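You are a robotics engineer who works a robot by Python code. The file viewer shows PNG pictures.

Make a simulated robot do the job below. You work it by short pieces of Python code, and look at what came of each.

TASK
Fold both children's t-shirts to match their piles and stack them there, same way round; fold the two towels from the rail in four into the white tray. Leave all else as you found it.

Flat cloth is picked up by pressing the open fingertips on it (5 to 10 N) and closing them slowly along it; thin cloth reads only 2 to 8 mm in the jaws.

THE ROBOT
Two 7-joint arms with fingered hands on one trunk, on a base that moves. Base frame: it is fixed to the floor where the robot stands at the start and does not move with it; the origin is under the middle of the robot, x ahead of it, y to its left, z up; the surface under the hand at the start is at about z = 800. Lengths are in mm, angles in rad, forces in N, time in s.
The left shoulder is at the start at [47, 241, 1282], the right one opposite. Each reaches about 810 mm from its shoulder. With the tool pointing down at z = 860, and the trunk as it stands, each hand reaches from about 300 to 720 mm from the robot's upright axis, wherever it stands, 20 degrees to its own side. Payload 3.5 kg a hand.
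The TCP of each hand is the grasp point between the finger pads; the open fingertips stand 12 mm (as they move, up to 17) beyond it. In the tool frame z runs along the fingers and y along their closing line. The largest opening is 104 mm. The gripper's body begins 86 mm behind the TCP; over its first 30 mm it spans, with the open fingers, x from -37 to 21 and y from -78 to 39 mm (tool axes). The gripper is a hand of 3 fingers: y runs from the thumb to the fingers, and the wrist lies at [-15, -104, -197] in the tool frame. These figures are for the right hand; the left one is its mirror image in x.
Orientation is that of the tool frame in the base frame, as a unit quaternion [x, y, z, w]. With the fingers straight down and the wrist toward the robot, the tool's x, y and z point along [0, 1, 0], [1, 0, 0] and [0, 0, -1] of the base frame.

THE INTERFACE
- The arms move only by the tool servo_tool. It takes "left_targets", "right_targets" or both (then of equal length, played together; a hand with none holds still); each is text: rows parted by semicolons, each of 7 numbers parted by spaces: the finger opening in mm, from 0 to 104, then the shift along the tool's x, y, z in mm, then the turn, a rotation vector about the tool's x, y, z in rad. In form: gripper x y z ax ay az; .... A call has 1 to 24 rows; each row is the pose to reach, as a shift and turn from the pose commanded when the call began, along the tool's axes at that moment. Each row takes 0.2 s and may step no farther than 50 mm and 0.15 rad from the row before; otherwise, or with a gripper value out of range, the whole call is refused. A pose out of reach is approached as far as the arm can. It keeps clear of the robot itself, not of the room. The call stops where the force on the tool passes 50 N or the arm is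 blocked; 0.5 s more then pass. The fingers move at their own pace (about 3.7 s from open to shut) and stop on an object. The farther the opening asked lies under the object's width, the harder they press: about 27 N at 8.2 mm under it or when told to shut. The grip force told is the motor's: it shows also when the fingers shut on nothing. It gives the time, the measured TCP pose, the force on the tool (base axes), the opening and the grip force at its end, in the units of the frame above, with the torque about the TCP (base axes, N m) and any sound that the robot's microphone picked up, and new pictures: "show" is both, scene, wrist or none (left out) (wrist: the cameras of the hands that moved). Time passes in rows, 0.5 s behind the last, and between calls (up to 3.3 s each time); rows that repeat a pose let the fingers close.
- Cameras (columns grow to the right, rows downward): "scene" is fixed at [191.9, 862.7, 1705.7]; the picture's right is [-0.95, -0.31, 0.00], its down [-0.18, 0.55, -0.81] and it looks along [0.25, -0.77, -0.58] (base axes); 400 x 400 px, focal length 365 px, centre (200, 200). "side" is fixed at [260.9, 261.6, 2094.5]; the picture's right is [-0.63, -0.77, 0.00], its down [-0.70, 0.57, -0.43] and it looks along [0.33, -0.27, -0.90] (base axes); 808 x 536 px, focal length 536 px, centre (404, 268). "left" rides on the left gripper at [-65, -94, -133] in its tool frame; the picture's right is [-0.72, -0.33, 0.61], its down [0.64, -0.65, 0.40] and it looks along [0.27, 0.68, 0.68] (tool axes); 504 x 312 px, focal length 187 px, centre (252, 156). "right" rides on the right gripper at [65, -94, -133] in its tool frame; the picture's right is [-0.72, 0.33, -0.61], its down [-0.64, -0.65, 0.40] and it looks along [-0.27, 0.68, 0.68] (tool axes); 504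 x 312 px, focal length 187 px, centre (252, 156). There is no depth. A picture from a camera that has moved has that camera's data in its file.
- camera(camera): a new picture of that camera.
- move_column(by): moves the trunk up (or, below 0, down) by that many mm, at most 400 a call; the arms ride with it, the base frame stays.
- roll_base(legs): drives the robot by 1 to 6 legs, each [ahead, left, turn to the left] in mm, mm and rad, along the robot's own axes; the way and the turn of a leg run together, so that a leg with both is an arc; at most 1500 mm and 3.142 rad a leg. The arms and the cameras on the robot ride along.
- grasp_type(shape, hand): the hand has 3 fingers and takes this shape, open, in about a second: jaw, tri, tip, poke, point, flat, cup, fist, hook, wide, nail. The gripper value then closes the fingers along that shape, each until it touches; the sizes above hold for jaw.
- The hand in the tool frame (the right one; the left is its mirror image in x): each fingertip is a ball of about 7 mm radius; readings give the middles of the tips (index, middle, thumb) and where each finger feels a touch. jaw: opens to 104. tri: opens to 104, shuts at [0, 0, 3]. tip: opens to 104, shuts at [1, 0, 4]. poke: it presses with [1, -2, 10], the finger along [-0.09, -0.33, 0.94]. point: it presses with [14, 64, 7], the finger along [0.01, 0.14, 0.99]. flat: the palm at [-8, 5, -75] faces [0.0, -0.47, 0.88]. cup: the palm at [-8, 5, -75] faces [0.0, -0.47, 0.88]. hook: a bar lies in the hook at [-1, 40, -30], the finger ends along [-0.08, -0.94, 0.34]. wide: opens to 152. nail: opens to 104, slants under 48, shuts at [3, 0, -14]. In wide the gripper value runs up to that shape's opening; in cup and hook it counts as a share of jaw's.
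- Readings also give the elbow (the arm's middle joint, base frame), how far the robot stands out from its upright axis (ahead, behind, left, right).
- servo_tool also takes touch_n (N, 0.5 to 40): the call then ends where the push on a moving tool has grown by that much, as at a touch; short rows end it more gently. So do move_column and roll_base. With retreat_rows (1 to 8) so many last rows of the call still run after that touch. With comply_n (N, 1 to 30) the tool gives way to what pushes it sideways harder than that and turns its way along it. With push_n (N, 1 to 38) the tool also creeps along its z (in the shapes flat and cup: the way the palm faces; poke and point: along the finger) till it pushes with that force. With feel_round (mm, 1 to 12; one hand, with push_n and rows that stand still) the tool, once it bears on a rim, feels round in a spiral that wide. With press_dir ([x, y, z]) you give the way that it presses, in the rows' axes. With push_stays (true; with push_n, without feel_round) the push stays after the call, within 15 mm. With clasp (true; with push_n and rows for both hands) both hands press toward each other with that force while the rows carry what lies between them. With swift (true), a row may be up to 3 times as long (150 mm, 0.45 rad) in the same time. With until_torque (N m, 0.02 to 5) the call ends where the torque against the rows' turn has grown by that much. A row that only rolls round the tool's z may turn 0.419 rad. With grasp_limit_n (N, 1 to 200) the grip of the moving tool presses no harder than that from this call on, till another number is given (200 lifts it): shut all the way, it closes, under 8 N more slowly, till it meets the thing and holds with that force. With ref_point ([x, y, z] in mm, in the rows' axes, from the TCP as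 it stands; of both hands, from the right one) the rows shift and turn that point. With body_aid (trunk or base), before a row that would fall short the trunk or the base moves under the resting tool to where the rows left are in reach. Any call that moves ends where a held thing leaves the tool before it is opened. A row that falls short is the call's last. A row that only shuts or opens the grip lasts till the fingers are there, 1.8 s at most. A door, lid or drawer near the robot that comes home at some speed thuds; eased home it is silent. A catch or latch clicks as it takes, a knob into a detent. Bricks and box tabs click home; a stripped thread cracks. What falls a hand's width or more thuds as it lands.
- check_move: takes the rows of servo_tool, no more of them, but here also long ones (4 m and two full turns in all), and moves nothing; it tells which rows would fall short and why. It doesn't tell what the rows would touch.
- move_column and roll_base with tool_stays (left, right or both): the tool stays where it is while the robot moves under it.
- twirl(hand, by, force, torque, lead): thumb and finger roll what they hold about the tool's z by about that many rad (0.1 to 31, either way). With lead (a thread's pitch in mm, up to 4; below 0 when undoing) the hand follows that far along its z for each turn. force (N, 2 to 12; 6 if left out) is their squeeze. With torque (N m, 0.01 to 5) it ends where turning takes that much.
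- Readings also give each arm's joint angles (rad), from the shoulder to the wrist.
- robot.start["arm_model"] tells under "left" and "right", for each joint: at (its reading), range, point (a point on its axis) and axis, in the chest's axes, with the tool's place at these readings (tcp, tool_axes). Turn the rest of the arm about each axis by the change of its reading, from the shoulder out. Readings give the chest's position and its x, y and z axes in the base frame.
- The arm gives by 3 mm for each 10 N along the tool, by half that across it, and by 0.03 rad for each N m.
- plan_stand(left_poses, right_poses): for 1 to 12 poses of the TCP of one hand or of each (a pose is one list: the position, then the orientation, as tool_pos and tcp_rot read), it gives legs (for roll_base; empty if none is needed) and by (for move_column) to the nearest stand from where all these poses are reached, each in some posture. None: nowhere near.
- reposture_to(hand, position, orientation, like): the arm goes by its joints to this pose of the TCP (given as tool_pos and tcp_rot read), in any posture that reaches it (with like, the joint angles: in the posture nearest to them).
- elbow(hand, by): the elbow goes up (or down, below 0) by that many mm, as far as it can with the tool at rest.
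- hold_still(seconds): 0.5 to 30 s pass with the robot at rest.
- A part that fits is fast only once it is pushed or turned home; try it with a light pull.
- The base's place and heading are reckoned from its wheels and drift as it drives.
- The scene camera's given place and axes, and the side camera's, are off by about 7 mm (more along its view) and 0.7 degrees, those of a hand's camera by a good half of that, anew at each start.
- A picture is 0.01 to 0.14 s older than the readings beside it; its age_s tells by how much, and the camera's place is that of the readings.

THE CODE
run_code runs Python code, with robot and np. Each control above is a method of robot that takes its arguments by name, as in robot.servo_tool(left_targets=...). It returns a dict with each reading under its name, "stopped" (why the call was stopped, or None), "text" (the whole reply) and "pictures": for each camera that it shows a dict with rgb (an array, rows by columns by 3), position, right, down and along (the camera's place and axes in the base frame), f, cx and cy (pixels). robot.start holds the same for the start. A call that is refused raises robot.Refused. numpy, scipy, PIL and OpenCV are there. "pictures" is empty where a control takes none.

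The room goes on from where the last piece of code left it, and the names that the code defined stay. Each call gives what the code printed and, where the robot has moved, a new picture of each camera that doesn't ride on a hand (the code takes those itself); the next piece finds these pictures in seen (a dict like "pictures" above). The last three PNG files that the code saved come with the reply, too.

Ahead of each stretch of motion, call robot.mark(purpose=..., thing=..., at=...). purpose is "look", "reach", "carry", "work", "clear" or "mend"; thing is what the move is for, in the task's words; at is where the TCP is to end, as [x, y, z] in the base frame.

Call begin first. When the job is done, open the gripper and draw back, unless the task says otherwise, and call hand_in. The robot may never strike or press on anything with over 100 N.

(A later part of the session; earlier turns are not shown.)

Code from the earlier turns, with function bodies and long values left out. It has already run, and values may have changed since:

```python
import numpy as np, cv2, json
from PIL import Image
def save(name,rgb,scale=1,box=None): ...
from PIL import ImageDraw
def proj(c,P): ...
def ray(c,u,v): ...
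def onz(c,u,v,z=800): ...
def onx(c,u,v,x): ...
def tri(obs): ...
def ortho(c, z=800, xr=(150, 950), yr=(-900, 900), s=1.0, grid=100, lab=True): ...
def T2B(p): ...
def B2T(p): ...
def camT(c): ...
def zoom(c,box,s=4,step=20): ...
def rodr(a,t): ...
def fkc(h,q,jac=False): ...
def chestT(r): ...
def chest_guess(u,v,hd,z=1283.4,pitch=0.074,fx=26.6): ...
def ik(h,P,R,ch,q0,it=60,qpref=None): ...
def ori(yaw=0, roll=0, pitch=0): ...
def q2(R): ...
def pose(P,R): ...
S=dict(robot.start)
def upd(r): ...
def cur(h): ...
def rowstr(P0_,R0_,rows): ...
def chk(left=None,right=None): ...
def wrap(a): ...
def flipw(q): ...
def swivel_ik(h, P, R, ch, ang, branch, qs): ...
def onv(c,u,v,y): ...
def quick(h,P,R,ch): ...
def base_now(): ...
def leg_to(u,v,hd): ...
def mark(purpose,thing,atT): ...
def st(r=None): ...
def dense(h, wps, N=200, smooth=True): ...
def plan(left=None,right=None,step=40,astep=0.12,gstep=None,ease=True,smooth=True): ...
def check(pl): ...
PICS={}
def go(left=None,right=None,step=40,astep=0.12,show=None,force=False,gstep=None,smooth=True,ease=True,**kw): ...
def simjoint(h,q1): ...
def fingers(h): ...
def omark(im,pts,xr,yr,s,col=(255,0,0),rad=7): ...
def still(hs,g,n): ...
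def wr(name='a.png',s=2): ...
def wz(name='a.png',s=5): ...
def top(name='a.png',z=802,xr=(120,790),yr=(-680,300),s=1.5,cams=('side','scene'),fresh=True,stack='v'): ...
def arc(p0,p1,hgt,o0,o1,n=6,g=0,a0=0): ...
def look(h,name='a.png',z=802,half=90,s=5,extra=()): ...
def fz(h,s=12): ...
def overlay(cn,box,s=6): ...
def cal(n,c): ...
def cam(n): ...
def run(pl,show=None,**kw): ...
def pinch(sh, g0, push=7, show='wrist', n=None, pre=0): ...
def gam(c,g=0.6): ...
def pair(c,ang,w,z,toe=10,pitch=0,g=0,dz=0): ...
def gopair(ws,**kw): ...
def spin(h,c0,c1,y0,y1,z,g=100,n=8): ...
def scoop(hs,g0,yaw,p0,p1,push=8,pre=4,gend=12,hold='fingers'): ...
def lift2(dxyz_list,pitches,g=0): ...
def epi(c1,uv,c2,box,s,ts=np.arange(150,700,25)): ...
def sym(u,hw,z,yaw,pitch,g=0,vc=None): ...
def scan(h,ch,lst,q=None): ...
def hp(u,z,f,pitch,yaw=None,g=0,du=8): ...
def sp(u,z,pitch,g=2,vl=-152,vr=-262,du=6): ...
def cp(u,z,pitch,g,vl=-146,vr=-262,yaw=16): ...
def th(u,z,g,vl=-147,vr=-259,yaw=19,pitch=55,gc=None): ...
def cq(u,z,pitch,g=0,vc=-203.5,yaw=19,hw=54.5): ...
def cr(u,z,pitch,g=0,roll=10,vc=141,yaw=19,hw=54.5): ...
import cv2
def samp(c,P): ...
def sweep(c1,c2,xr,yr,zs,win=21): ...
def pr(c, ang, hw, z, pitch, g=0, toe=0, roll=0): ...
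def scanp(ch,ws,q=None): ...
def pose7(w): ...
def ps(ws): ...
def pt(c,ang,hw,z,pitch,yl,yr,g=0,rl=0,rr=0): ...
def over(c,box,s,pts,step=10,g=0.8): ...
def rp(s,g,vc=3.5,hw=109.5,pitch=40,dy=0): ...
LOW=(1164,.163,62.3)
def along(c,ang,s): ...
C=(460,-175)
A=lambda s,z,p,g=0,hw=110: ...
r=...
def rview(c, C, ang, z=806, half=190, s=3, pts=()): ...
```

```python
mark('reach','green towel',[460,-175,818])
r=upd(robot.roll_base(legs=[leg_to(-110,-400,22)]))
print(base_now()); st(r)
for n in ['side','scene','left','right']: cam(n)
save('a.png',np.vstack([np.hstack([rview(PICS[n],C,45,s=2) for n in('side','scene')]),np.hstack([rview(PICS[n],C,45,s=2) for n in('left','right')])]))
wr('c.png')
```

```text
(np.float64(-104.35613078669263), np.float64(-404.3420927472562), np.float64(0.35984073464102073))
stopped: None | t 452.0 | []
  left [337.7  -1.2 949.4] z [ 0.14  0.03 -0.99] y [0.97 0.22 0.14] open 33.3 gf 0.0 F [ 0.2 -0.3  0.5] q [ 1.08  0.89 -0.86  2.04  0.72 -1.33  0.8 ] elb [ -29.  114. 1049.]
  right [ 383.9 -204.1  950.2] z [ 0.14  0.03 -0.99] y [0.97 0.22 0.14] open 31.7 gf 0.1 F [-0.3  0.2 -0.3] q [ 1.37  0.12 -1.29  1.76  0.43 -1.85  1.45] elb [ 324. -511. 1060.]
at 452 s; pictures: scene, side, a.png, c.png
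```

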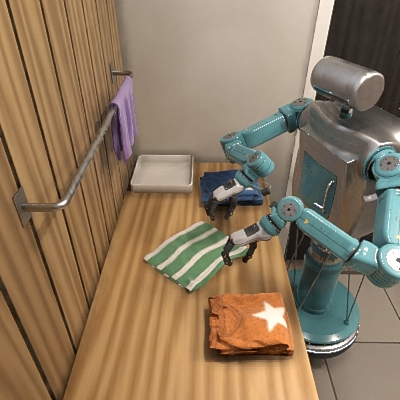

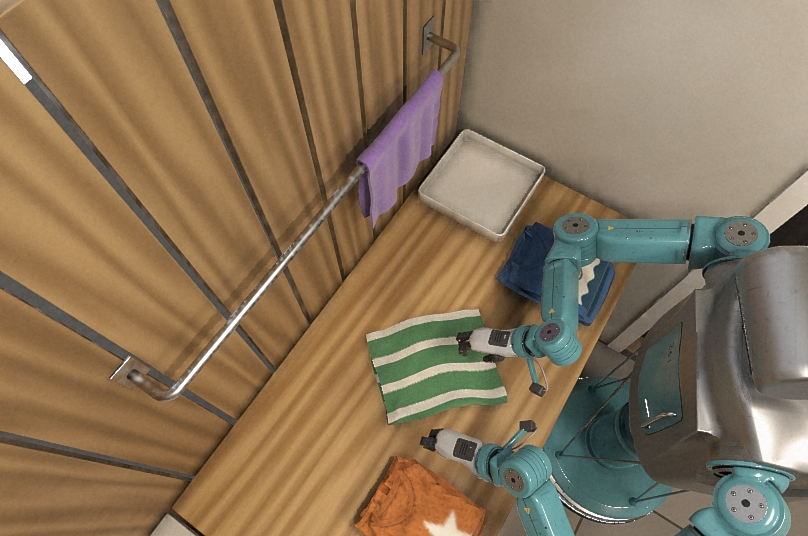

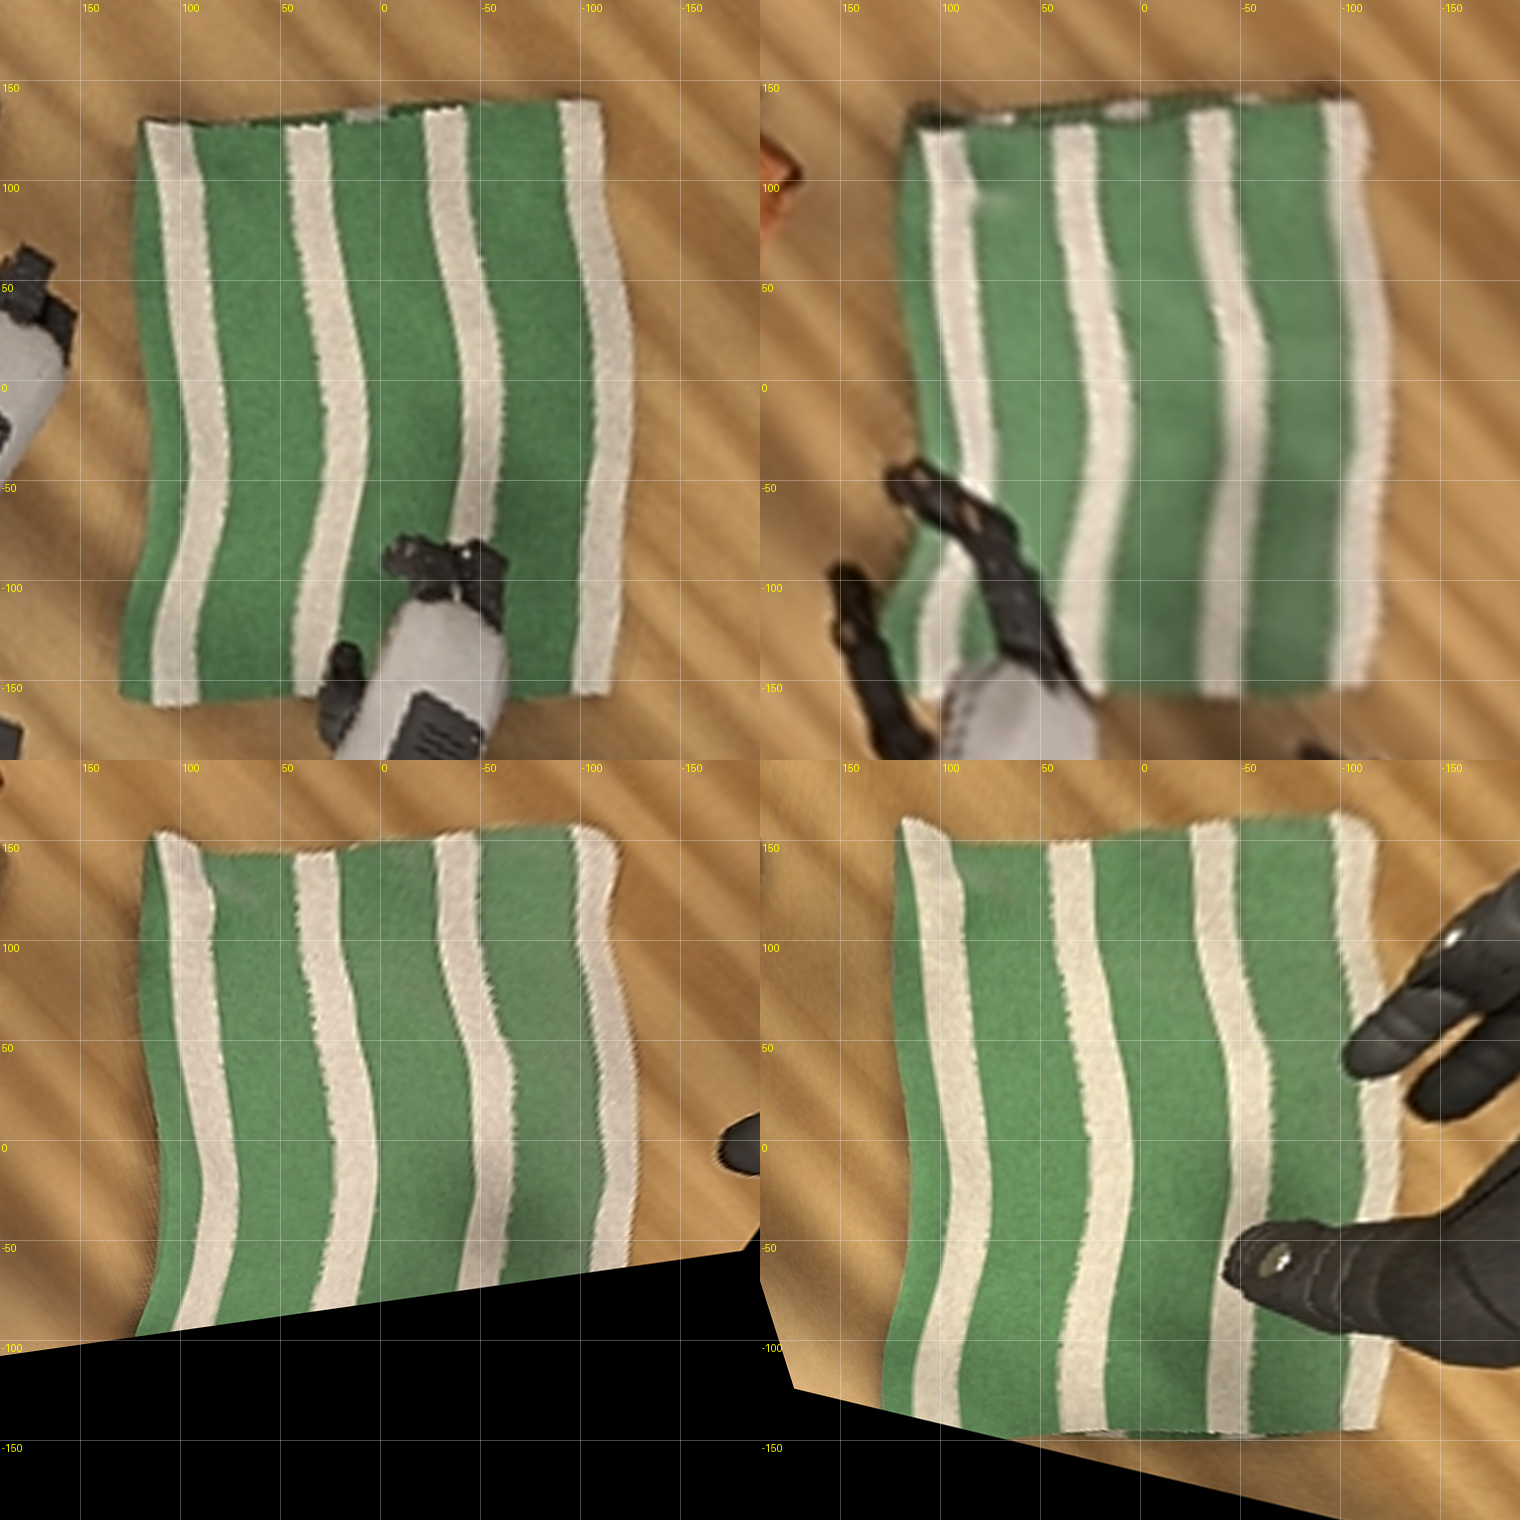

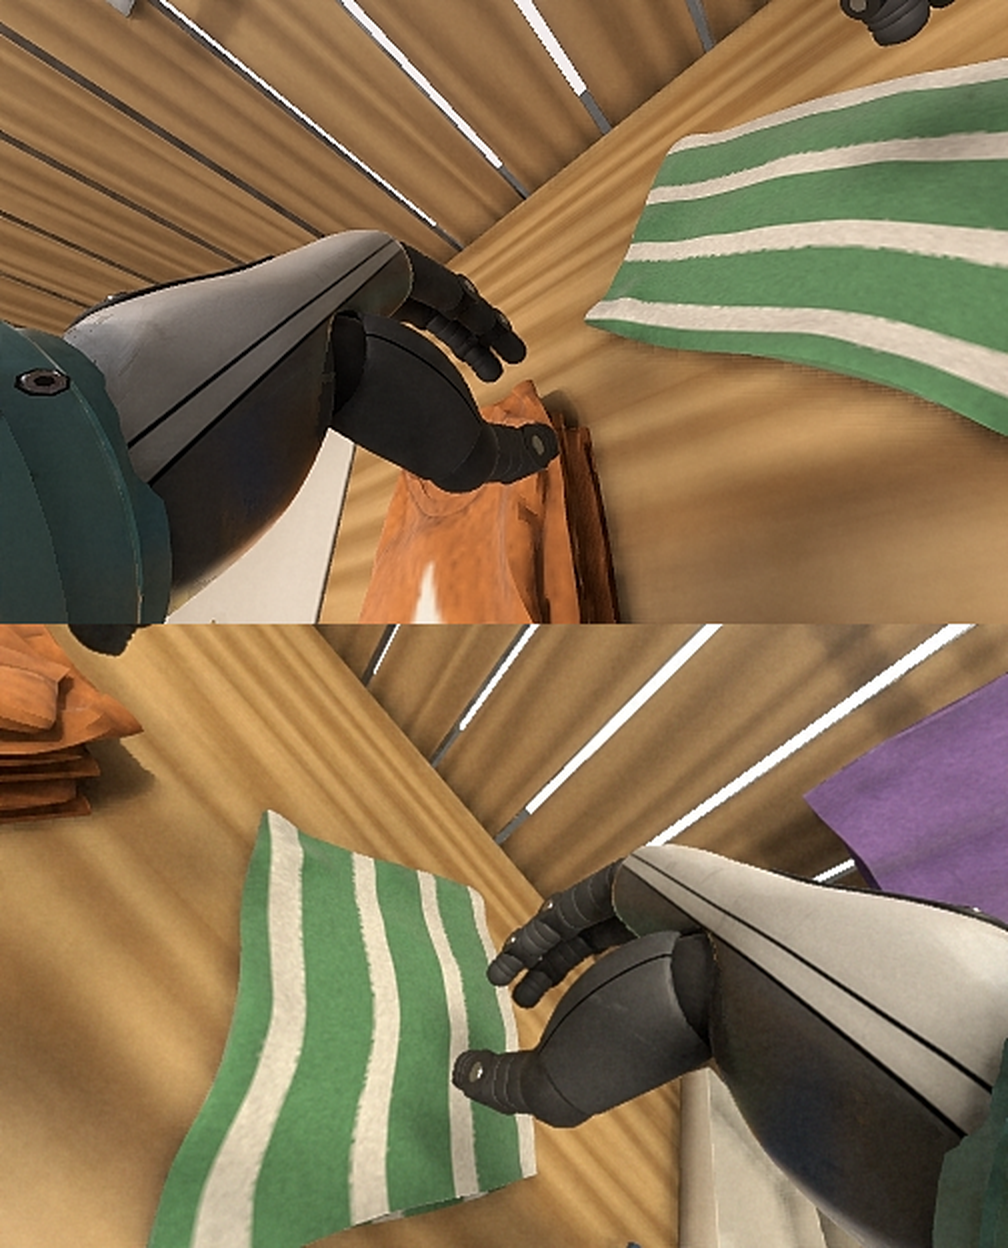

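```python
def fn(C,ang,f,n,z): 
    a=np.radians(ang); return [C[0]+f*np.cos(a)-n*np.sin(a),C[1]+f*np.sin(a)+n*np.cos(a),z]
def P2(z,g,yaw=38,pitch=0,dl=0): return (g,fn(C,45,-1,88+dl,z),ori(yaw,0,pitch)),(g,fn(C,45,4.5,-94-dl,z),ori(yaw,0,pitch))
r=gopair([P2(890,36,yaw=33,pitch=2,dl=3),P2(824,36)],step=30,show='wrist')
st(r)
for n in ['side','scene']: cam(n)
pts=list(fingers('left'))+list(fingers('right'))
save('a.png',np.vstack([np.hstack([rview(PICS[n],C,45,z=808,s=2,pts=pts) for n in('side','scene')]),np.hstack([rview(PICS[n],C,45,z=808,s=2,pts=pts) for n in('left','right')])]))
wr('c.png')
```

```text
stopped: None | t 454.2 | []
  left [ 396.5 -113.2  824.3] z [ 0. -0. -1.] y [ 0.79  0.61 -0.  ] open 35.5 gf 0.0 F [-0.3 -0.1  0.3] q [ 1.04  0.33 -1.09  1.61  0.29 -1.61  1.28] elb [ 78.  -4. 982.]
  right [ 529.1 -237.8  823.7] z [ 0. -0. -1.] y [0.79 0.61 0.  ] open 34.2 gf 0.1 F [-0.4  0.  -0.4] q [ 1.28  0.28 -1.25  1.17  0.73 -1.01  0.63] elb [ 327. -561. 1036.]
at 454 s; pictures: scene, side, a.png, c.png
```

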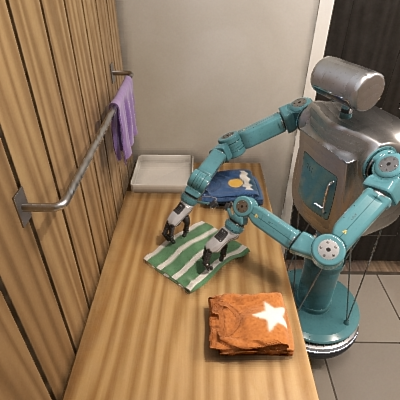

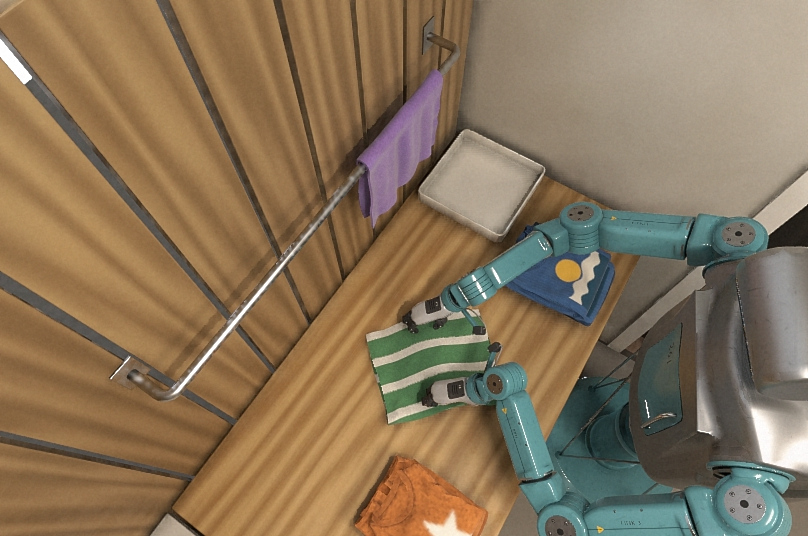

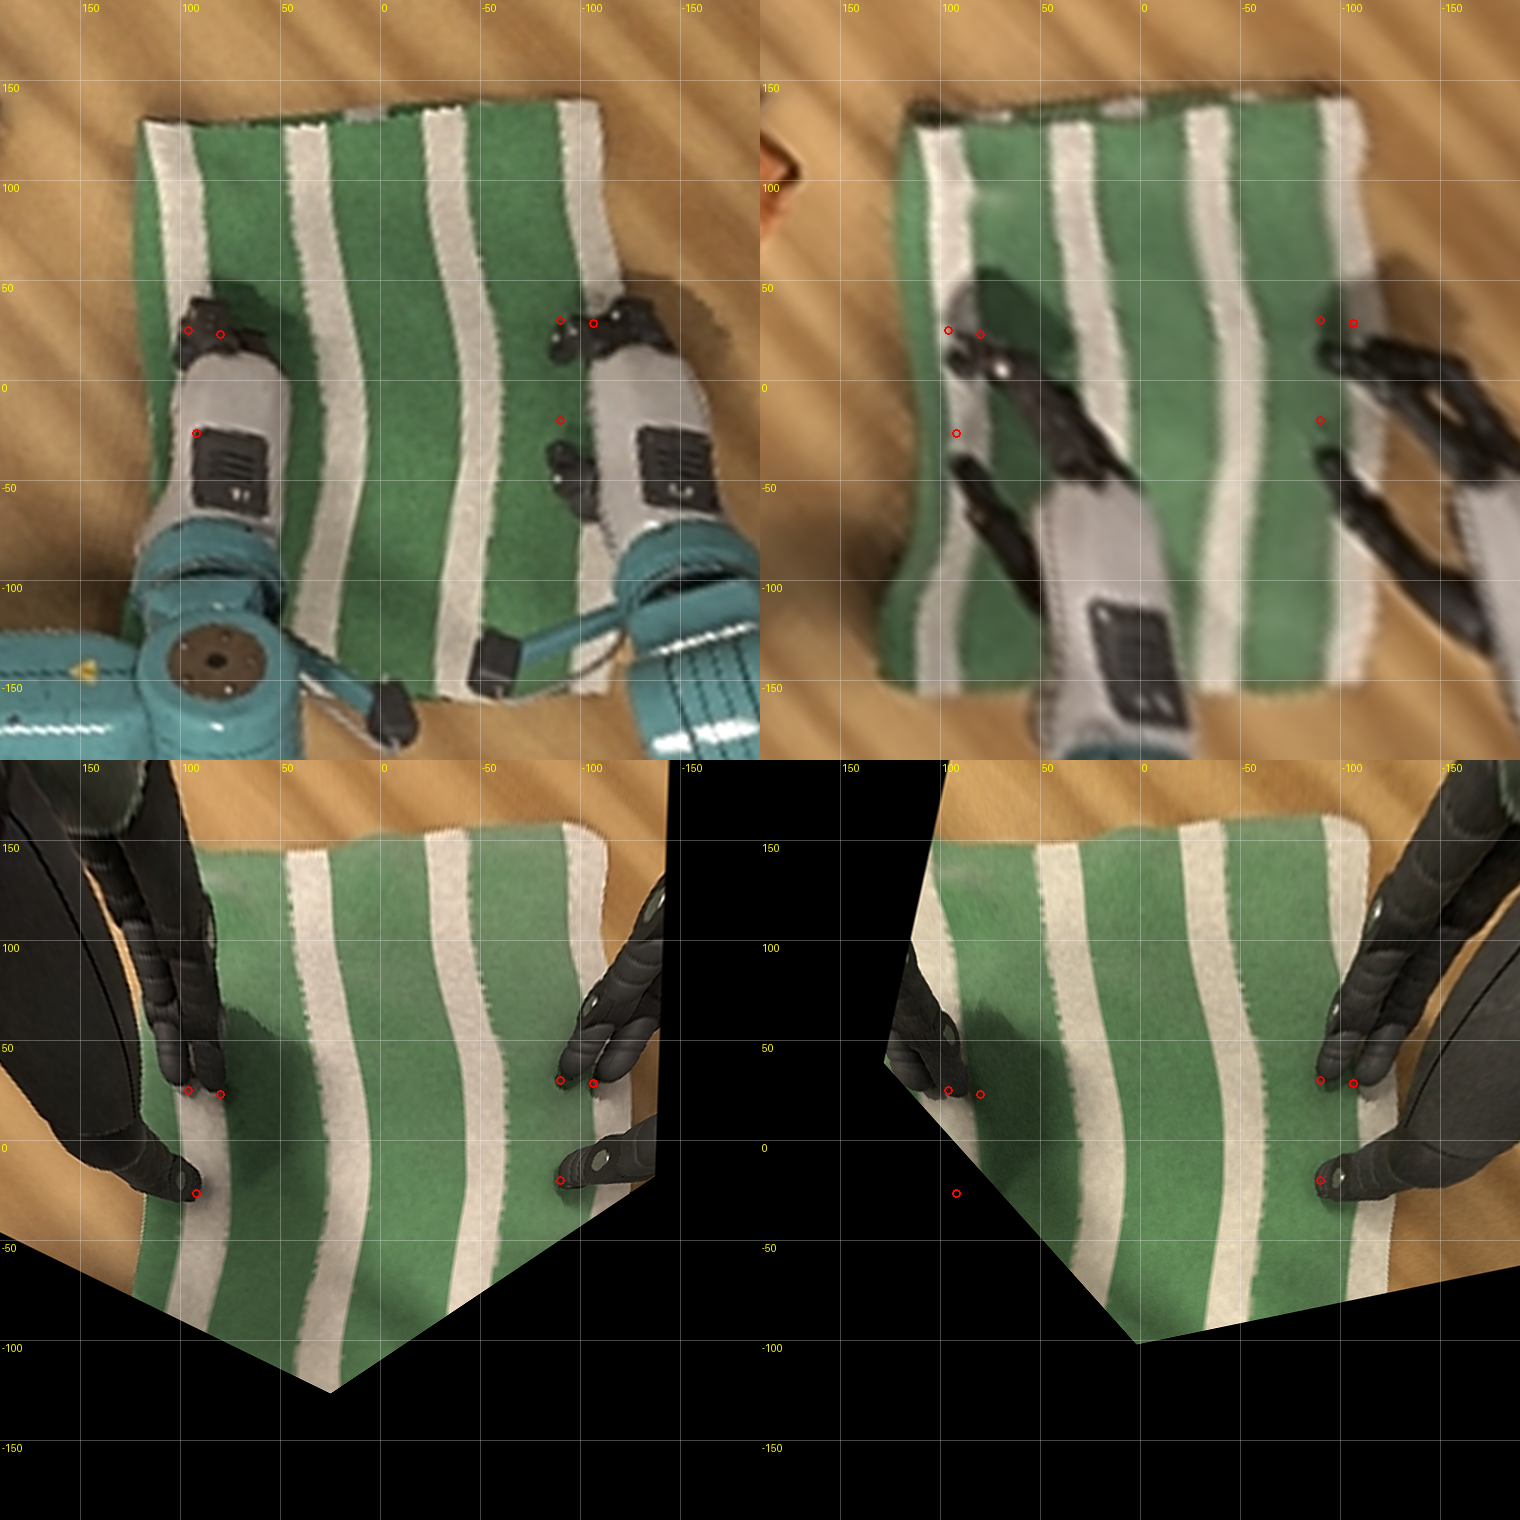

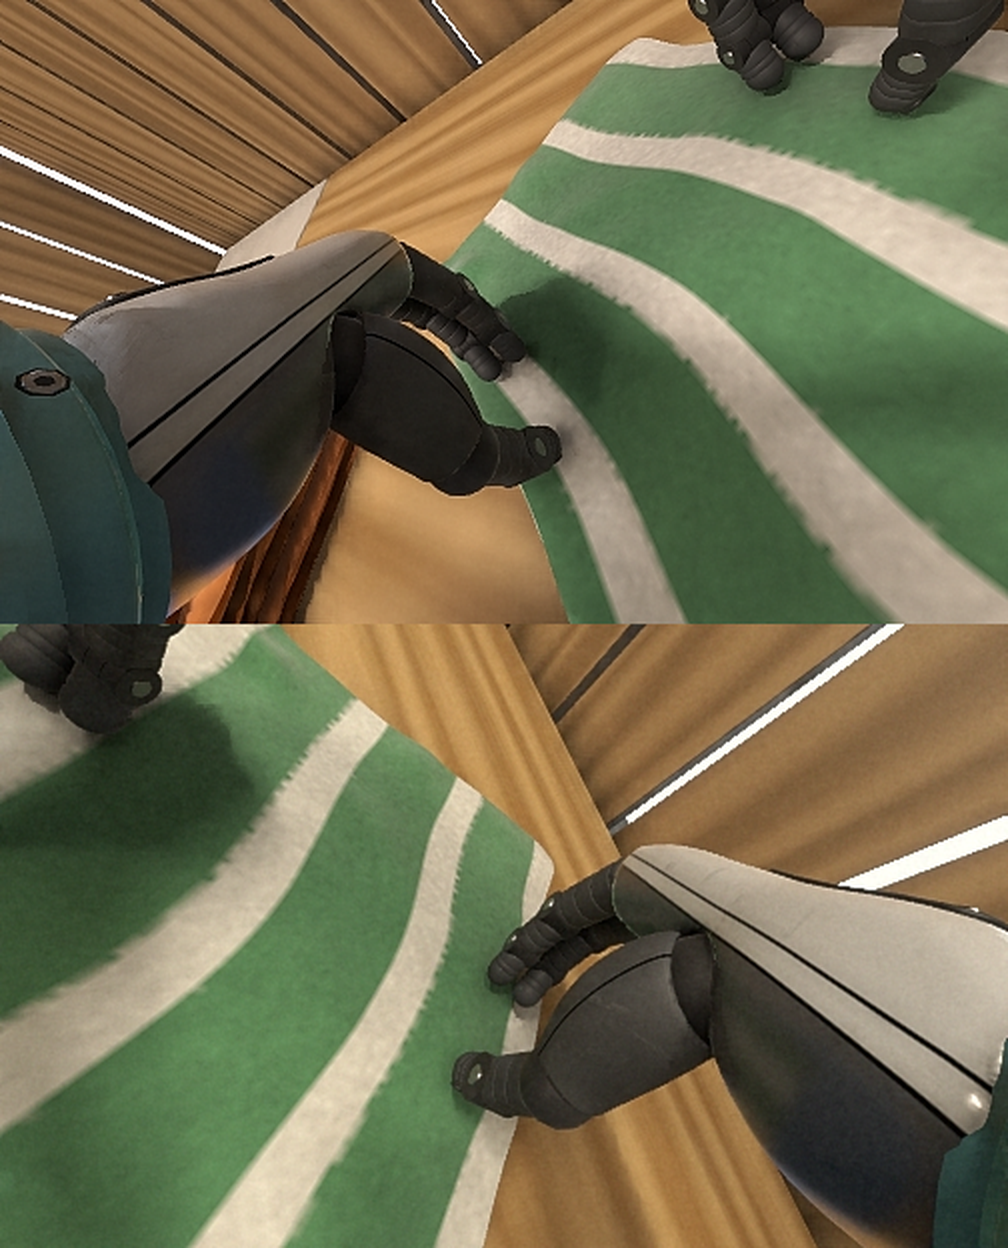

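```python
mark('work','green towel',[462,-175,850])
r=pinch({'left':0,'right':0},35,push=8,pre=4,show=None)
st(r); print(S['left_fingertips'],S['right_fingertips'])
r=gopair([P2(858,0)],step=12,show='wrist')
st(r); print(S['left_fingertips'],S['right_fingertips'])
for n in ['side','scene']: cam(n)
save('a.png',np.hstack([zoom(PICS['side'],(350,290,520,440),4.5),zoom(PICS['scene'],(135,190,265,305),5.87)[:675]]))
wr('c.png')
```

```text
stopped: None | t 458.5 | []
  left [ 396.9 -112.9  815.8] z [ 0.01 -0.   -1.  ] y [0.79 0.61 0.01] open 7.6 gf 26.7 F [-0.6  0.9  8.2] q [ 1.03  0.32 -1.1   1.6   0.27 -1.58  1.29] elb [ 76.  -6. 979.]
  right [ 528.3 -236.3  814.2] z [ 0.01  0.   -1.  ] y [0.79 0.62 0.01] open 7.0 gf 26.6 F [0.8 1.1 8.1] q [ 1.26  0.27 -1.25  1.15  0.72 -0.98  0.62] elb [ 324. -559. 1031.]
[[-9.3, 8.5, 2.4], [11.3, 10.0, 1.9], [-1.7, -7.2, 0.9]] [[4.2, 11.3, 2.8], [-12.4, 7.7, 2.4], [0.0, -6.6, 1.6]]
!! left off by 4.5
!! right off by 5.9
stopped: None | t 460.1 | []
  left [ 397.  -113.6  853.5] z [-0.01 -0.   -1.  ] y [ 0.79  0.61 -0.  ] open 5.0 gf 26.9 F [-0.3 -0.1 -0.3] q [ 1.08  0.31 -1.05  1.65  0.32 -1.68  1.25] elb [ 86.  -4. 992.]
  right [ 529.9 -239.6  852.2] z [ 0. -0. -1.] y [0.79 0.61 0.  ] open 4.8 gf 27.1 F [-0.4  0.3 -1.4] q [ 1.31  0.29 -1.22  1.22  0.76 -1.08  0.62] elb [ 332. -565. 1046.]
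[[-5.2, 7.7, 2.5], [10.3, 9.2, 1.9], [1.5, -7.1, 2.2]] [[7.4, 10.1, 4.0], [-10.6, 6.7, 2.0], [2.3, -6.5, 1.1]]
at 460 s; pictures: scene, side, a.png, c.png
```

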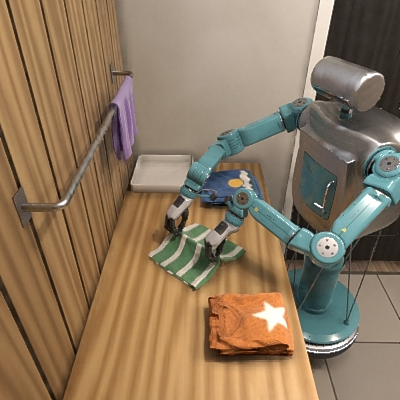

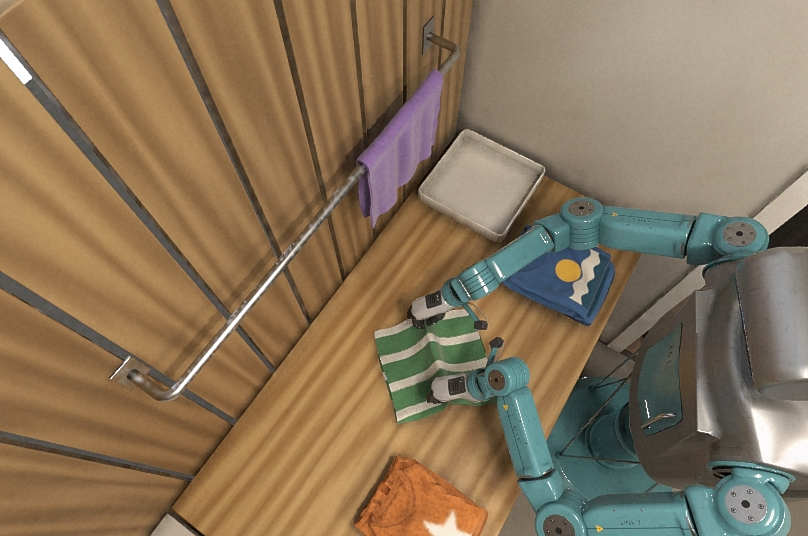

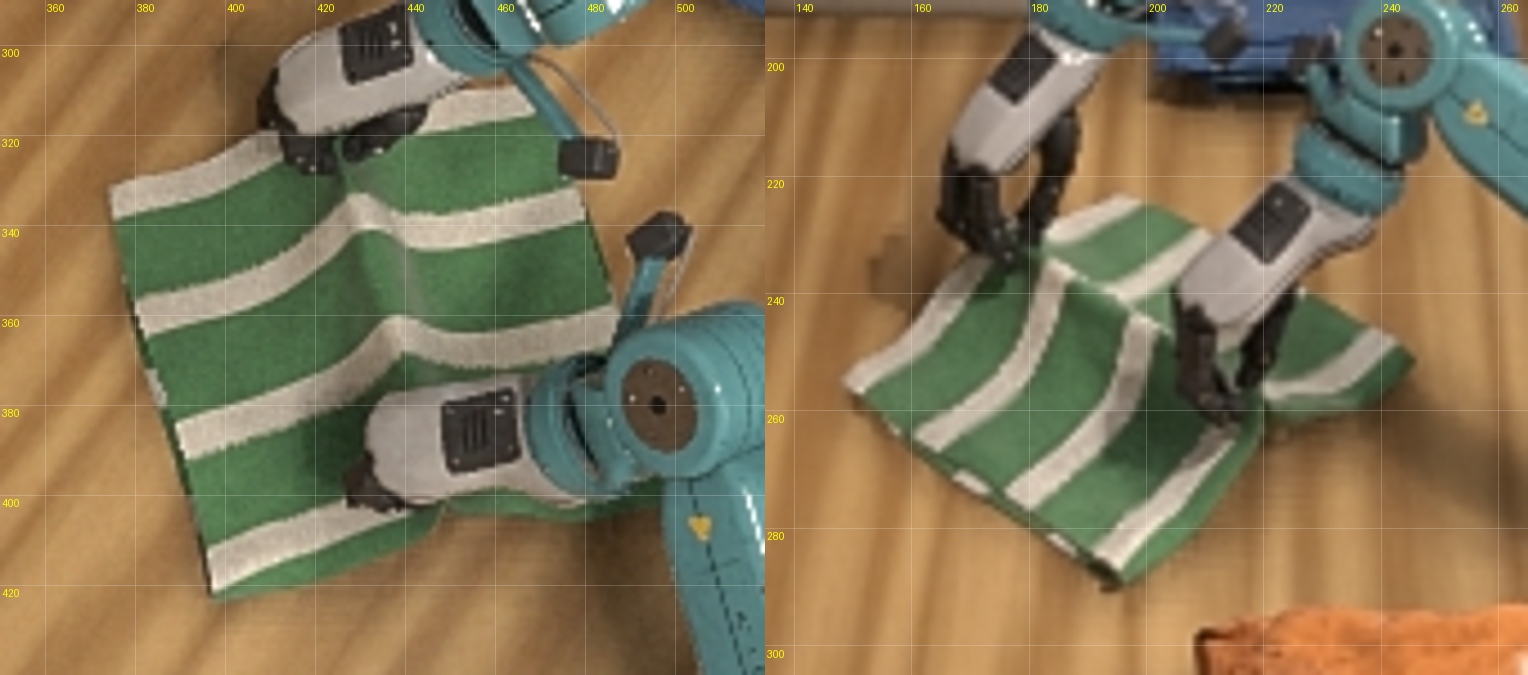

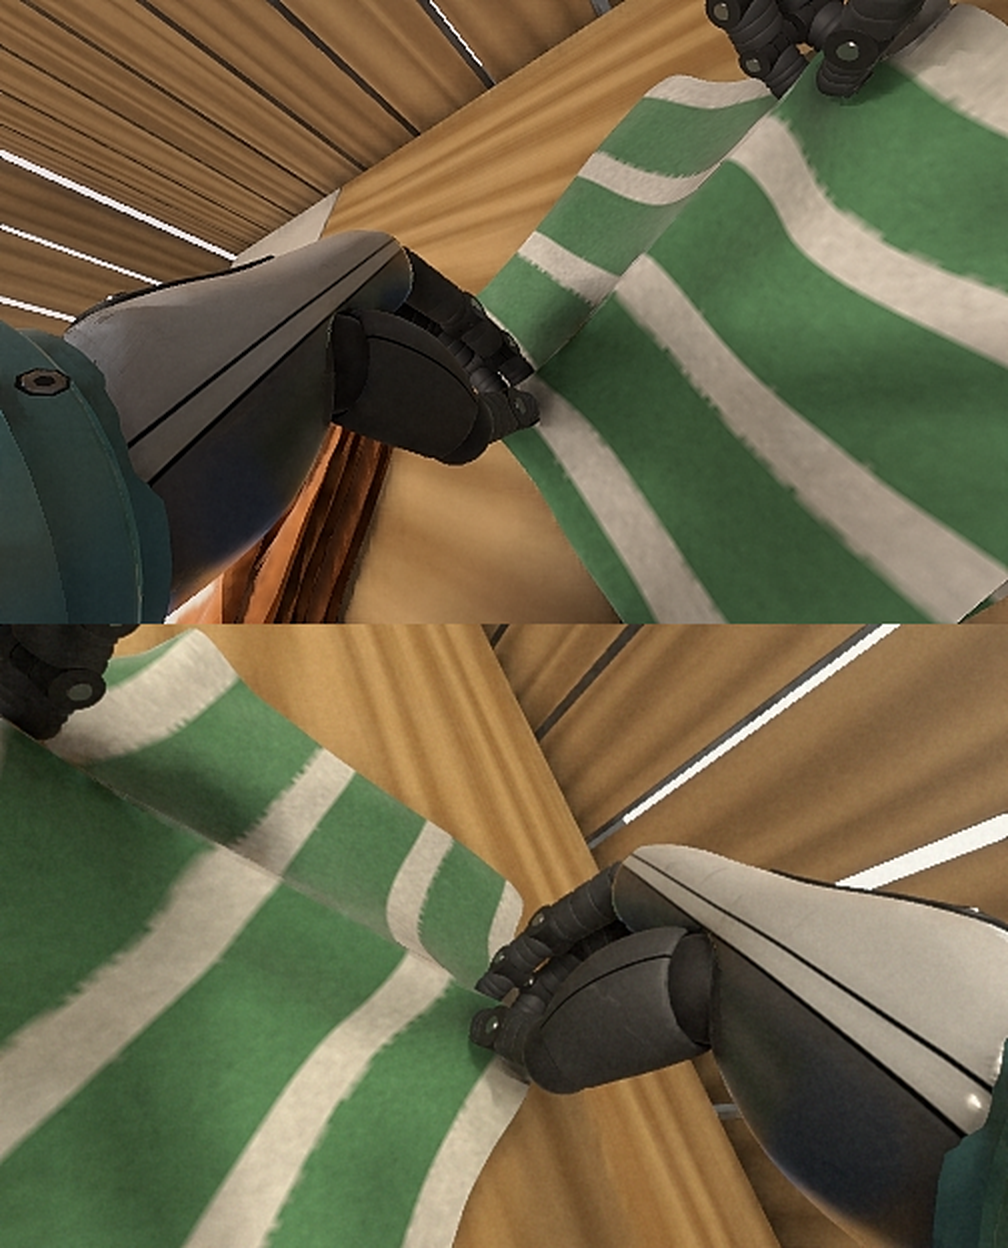

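```python
qL=np.array(S['left_joint angles']);qR=np.array(S['right_joint angles'])
b0=base_now(); print(b0)
def relw(w,bfrom,bto):
    # pose given for stand bfrom -> same pose relative to the robot at stand bto (u,v,hd rad)
    out=[]
    for g,P,R in w:
        Q=rodr([0,0,1],bto[2]-bfrom[2]); out.append((g,Q@(np.array(P,float)-[bfrom[0],bfrom[1],0])+[bto[0],bto[1],0],Q@R))
    return out
for b in[(-80,-335,-19),(-75,-335,-21)]:
    print(b); bt=(b[0],b[1],np.radians(b[2]))
    W=[pt((560,-570),0,91,1050,22,-14,-14),pt((655,-690),0,91,1000,35,-22,-22),pt((660,-690),0,91,950,38,-24,-22),pt((590,-690),0,91,880,25,-26,-28),pt((530,-690),0,91,836,15,-26,-32)]
    q=scanp(chest_guess(*bt,*LOW),W)
    print([np.round(x[1]) for x in relw(W[0],bt,b0)])
```

```text
(np.float64(-104.01590659919627), np.float64(-407.5018787371995), np.float64(0.35584073464102073))
(-80, -335, -19)
   l [ 560. -479. 1050.] [ 1.5   0.33 -1.16  1.66  0.38 -1.56  1.15] err 0.0 0.0 elb [ 372. -159. 1104.] wr [ 398. -423. 1194.] d 434
   r [ 560. -661. 1050.] [ 1.53  0.4  -1.15  1.44  0.55 -1.2   0.9 ] err 0.0 0.0 elb [ 159. -769. 1115.] wr [ 391. -634. 1194.] d 475
   l [ 655. -599. 1000.] [ 1.48 -0.04 -1.26  0.84  0.09 -0.85  1.19] err 0.0 0.0 elb [ 341. -266. 1095.] wr [ 476. -511. 1102.] d 553
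   r [ 655. -781. 1000.] [ 1.48  0.21 -1.12  0.7   0.23 -0.6   0.95] err 0.0 0.0 elb [ 185. -720. 1099.] wr [ 465. -720. 1102.] d 565
   l [ 660. -599.  950.] [ 1.38 -0.05 -1.26  0.77 -0.11 -0.71  1.32] err 0.0 0.0 elb [ 331. -266. 1065.] wr [ 480. -502. 1041.] d 560
   r [ 660. -781.  950.] [ 1.4   0.14 -1.09  0.55 -0.05 -0.44  1.15] err 0.0 0.0 elb [ 188. -699. 1075.] wr [ 465. -719. 1041.] d 574
   l [ 590. -599.  880.] [ 1.28 -0.01 -1.27  0.98  0.08 -0.89  1.16] err 0.0 0.0 elb [ 326. -251. 1035.] wr [ 437. -507. 1015.] d 539
   r [ 590. -781.  880.] [ 1.24  0.32 -1.07  0.96  0.12 -0.81  1.06] err 0.0 0.0 elb [ 148. -742. 1034.] wr [ 426. -711. 1015.] d 541
   l [ 530. -599.  836.] [ 1.22 -0.02 -1.29  1.07  0.19 -1.05  1.13] err 0.0 0.0 elb [ 316. -252. 1019.] wr [ 400. -519.  999.] d 528
   r [ 530. -781.  836.] [ 1.14  0.42 -1.03  1.17  0.23 -1.01  1.05] err 0.0 0.0 elb [ 118. -763. 1013.] wr [ 393. -713.  999.] d 516
[array([ 482., -113., 1050.]), array([ 597., -253., 1050.])]
(-75, -335, -21)
   l [ 560. -479. 1050.] [ 1.5   0.39 -1.16  1.73  0.39 -1.6   1.18] err 0.0 0.0 elb [ 385. -158. 1104.] wr [ 398. -423. 1194.] d 421
   r [ 560. -661. 1050.] [ 1.54  0.35 -1.16  1.41  0.55 -1.19  0.9 ] err 0.0 0.0 elb [ 157. -767. 1116.] wr [ 391. -634. 1194.] d 479
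   l [ 655. -599. 1000.] [ 1.46  0.05 -1.25  0.97  0.07 -0.92  1.2 ] err 0.0 0.0 elb [ 357. -258. 1088.] wr [ 476. -511. 1102.] d 540
   r [ 655. -781. 1000.] [ 1.5   0.15 -1.14  0.65  0.24 -0.57  0.94] err 0.0 0.0 elb [ 185. -713. 1102.] wr [ 465. -720. 1102.] d 568
   l [ 660. -599.  950.] [ 1.35  0.04 -1.24  0.9  -0.12 -0.78  1.31] err 0.0 0.0 elb [ 347. -256. 1057.] wr [ 480. -502. 1041.] d 547
   r [ 660. -781.  950.] [ 1.42  0.07 -1.11  0.47 -0.05 -0.4   1.16] err 0.0 0.0 elb [ 190. -689. 1080.] wr [ 465. -719. 1041.] d 578
   l [ 590. -599.  880.] [ 1.25  0.06 -1.24  1.08  0.06 -0.95  1.17] err 0.0 0.0 elb [ 339. -245. 1028.] wr [ 437. -507. 1015.] d 527
   r [ 590. -781.  880.] [ 1.26  0.27 -1.09  0.93  0.12 -0.79  1.06] err 0.0 0.0 elb [ 148. -738. 1036.] wr [ 426. -711. 1015.] d 545
   l [ 530. -599.  836.] [ 1.19  0.04 -1.26  1.16  0.17 -1.1   1.14] err 0.0 0.0 elb [ 328. -249. 1012.] wr [ 400. -519.  999.] d 517
   r [ 530. -781.  836.] [ 1.16  0.38 -1.06  1.14  0.23 -1.    1.04] err 0.0 0.0 elb [ 118. -760. 1014.] wr [ 393. -713.  999.] d 519
[array([ 468.,  -96., 1050.]), array([ 588., -232., 1050.])]
at 460 s; pictures: none, as the robot has not moved
```

```python
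mark('carry','green towel',[535,-690,836])
bt=(-78,-335,np.radians(-19))
W0=relw(pt((570,-575),0,91,1050,20,-13,-13),bt,b0)
r=gopair([P2(960,0,yaw=37,pitch=4),W0],step=22,show='wrist')
st(r); print(S['left_fingertips'],S['right_fingertips'])
for n in ['side','scene']: cam(n)
save('a.png',zoom(PICS['scene'],(110,130,270,290),6))
wr('c.png')
```

```text
stopped: None | t 463.1 | []
  left [ 491.6 -111.5 1049. ] z [ 0.3   0.16 -0.94] y [0.84 0.42 0.34] open 4.4 gf 27.1 F [0.4 0.3 0.6] q [ 1.44  0.23 -1.02  1.54  0.31 -1.58  1.02] elb [ 140.  -11. 1086.]
  right [ 608.6 -251.8 1049.6] z [ 0.3   0.15 -0.94] y [0.84 0.42 0.34] open 1.6 gf 26.8 F [-0.4  0.2 -0.4] q [ 1.54  0.35 -1.1   1.31  0.6  -1.18  0.79] elb [ 352. -578. 1117.]
[[-5.4, 7.8, 3.8], [11.0, 9.3, 3.3], [1.5, -7.1, 2.2]] [[7.4, 12.9, 5.0], [-11.4, 5.9, 1.9], [0.7, -4.5, 1.3]]
at 465 s; pictures: scene, side, a.png, c.png
```

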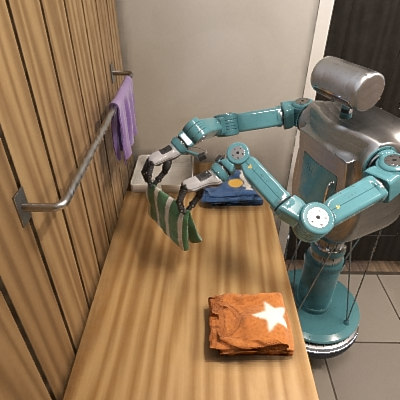

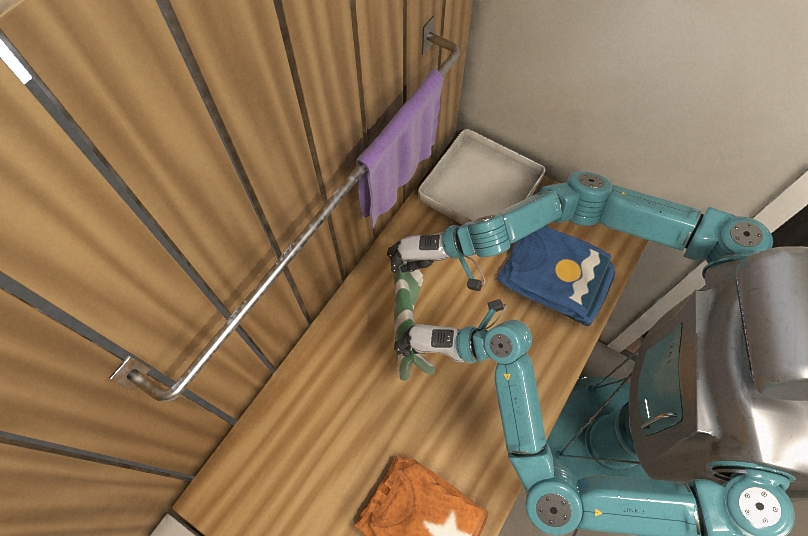

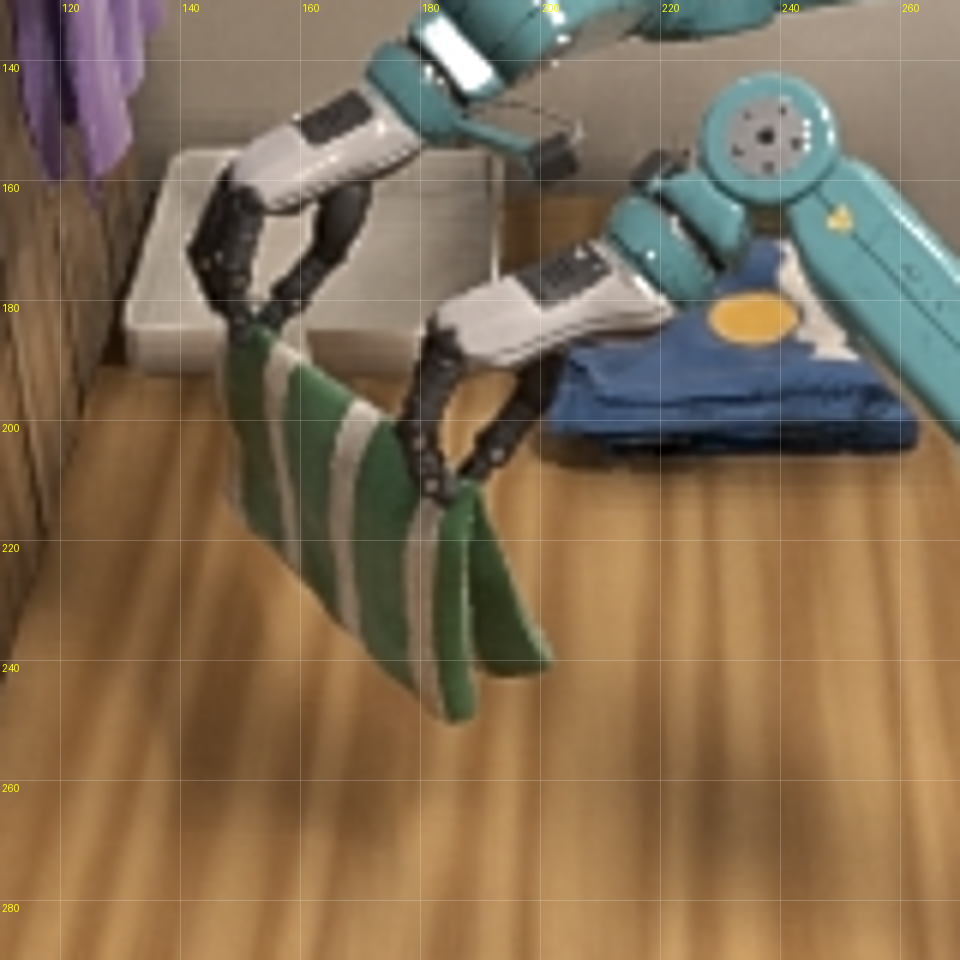

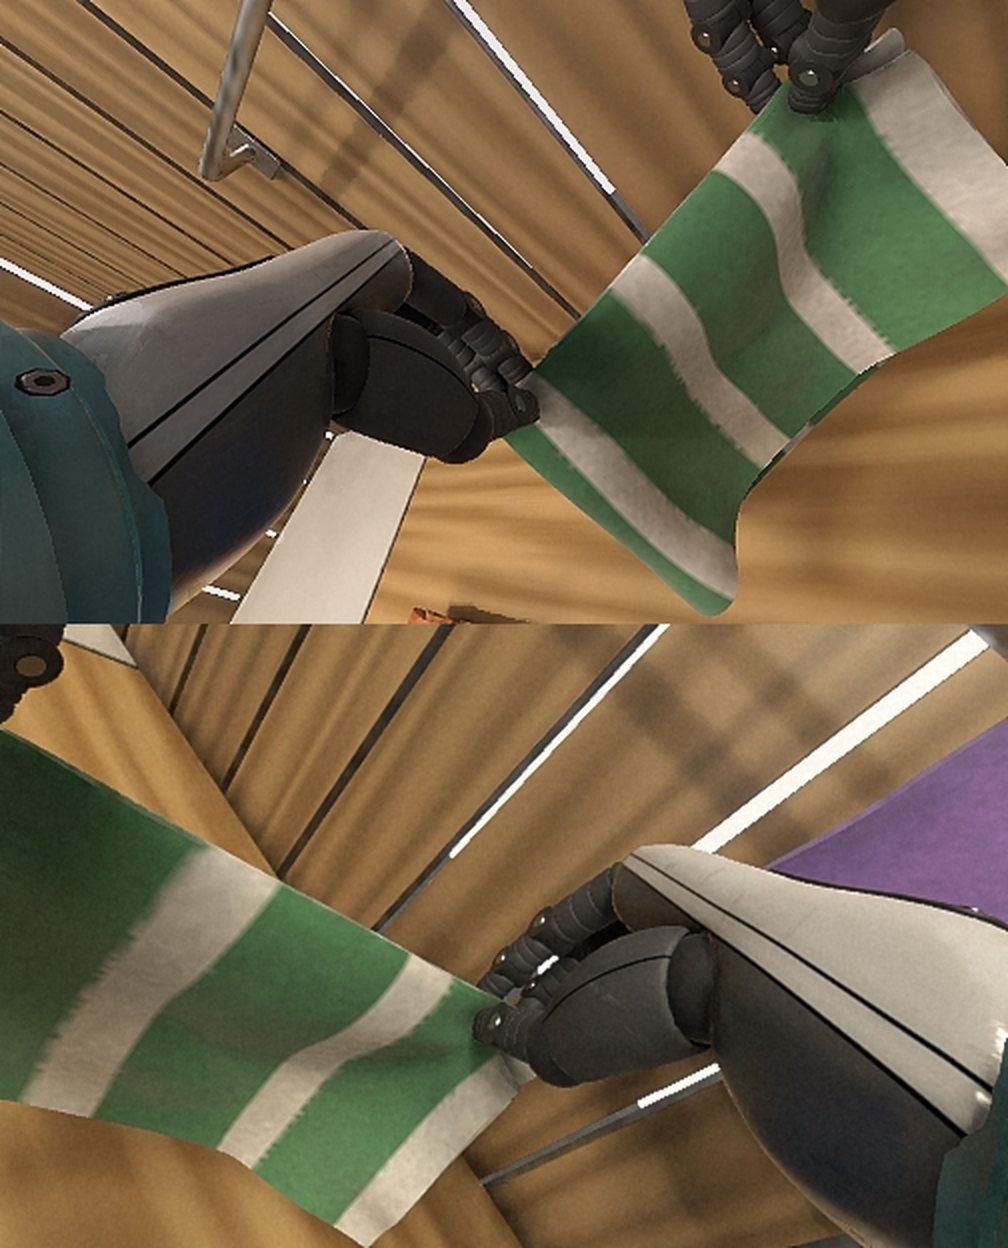

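```python
r=upd(robot.roll_base(legs=[leg_to(-78,-335,-19)]))
print(base_now()); st(r); print(S['left_fingertips'],S['right_fingertips'])
for n in ['side','scene','left','right']: cam(n)
pts=list(fingers('left'))+list(fingers('right'))
save('a.png',over(PICS['side'],(400,80,640,300),5,pts,20))
save('b.png',over(PICS['scene'],(110,90,270,230),7,pts,20))
wr('c.png')
```

```text
(np.float64(-80.10728795415957), np.float64(-336.8311779165185), np.float64(-0.3071592653589793))
stopped: None | t 467.3 | []
  left [ 572.1 -472.5 1049.2] z [ 0.33 -0.06 -0.94] y [ 0.92 -0.19  0.34] open 3.9 gf 26.7 F [ 0.3 -0.6  1.1] q [ 1.44  0.23 -1.02  1.54  0.31 -1.58  1.02] elb [ 358. -176. 1086.]
  right [ 576.6 -655.3 1049.5] z [ 0.33 -0.07 -0.94] y [ 0.92 -0.19  0.34] open 1.6 gf 27.0 F [-0.3  0.7 -0.3] q [ 1.54  0.35 -1.1   1.31  0.6  -1.18  0.79] elb [ 173. -753. 1116.]
[[-5.3, 8.6, 4.2], [10.3, 8.5, 2.2], [-1.2, -6.5, 2.7]] [[7.4, 10.1, 4.8], [-12.1, 7.8, 2.7], [-1.1, -3.3, 2.2]]
at 469 s; pictures: scene, side, a.png, b.png, c.png
```

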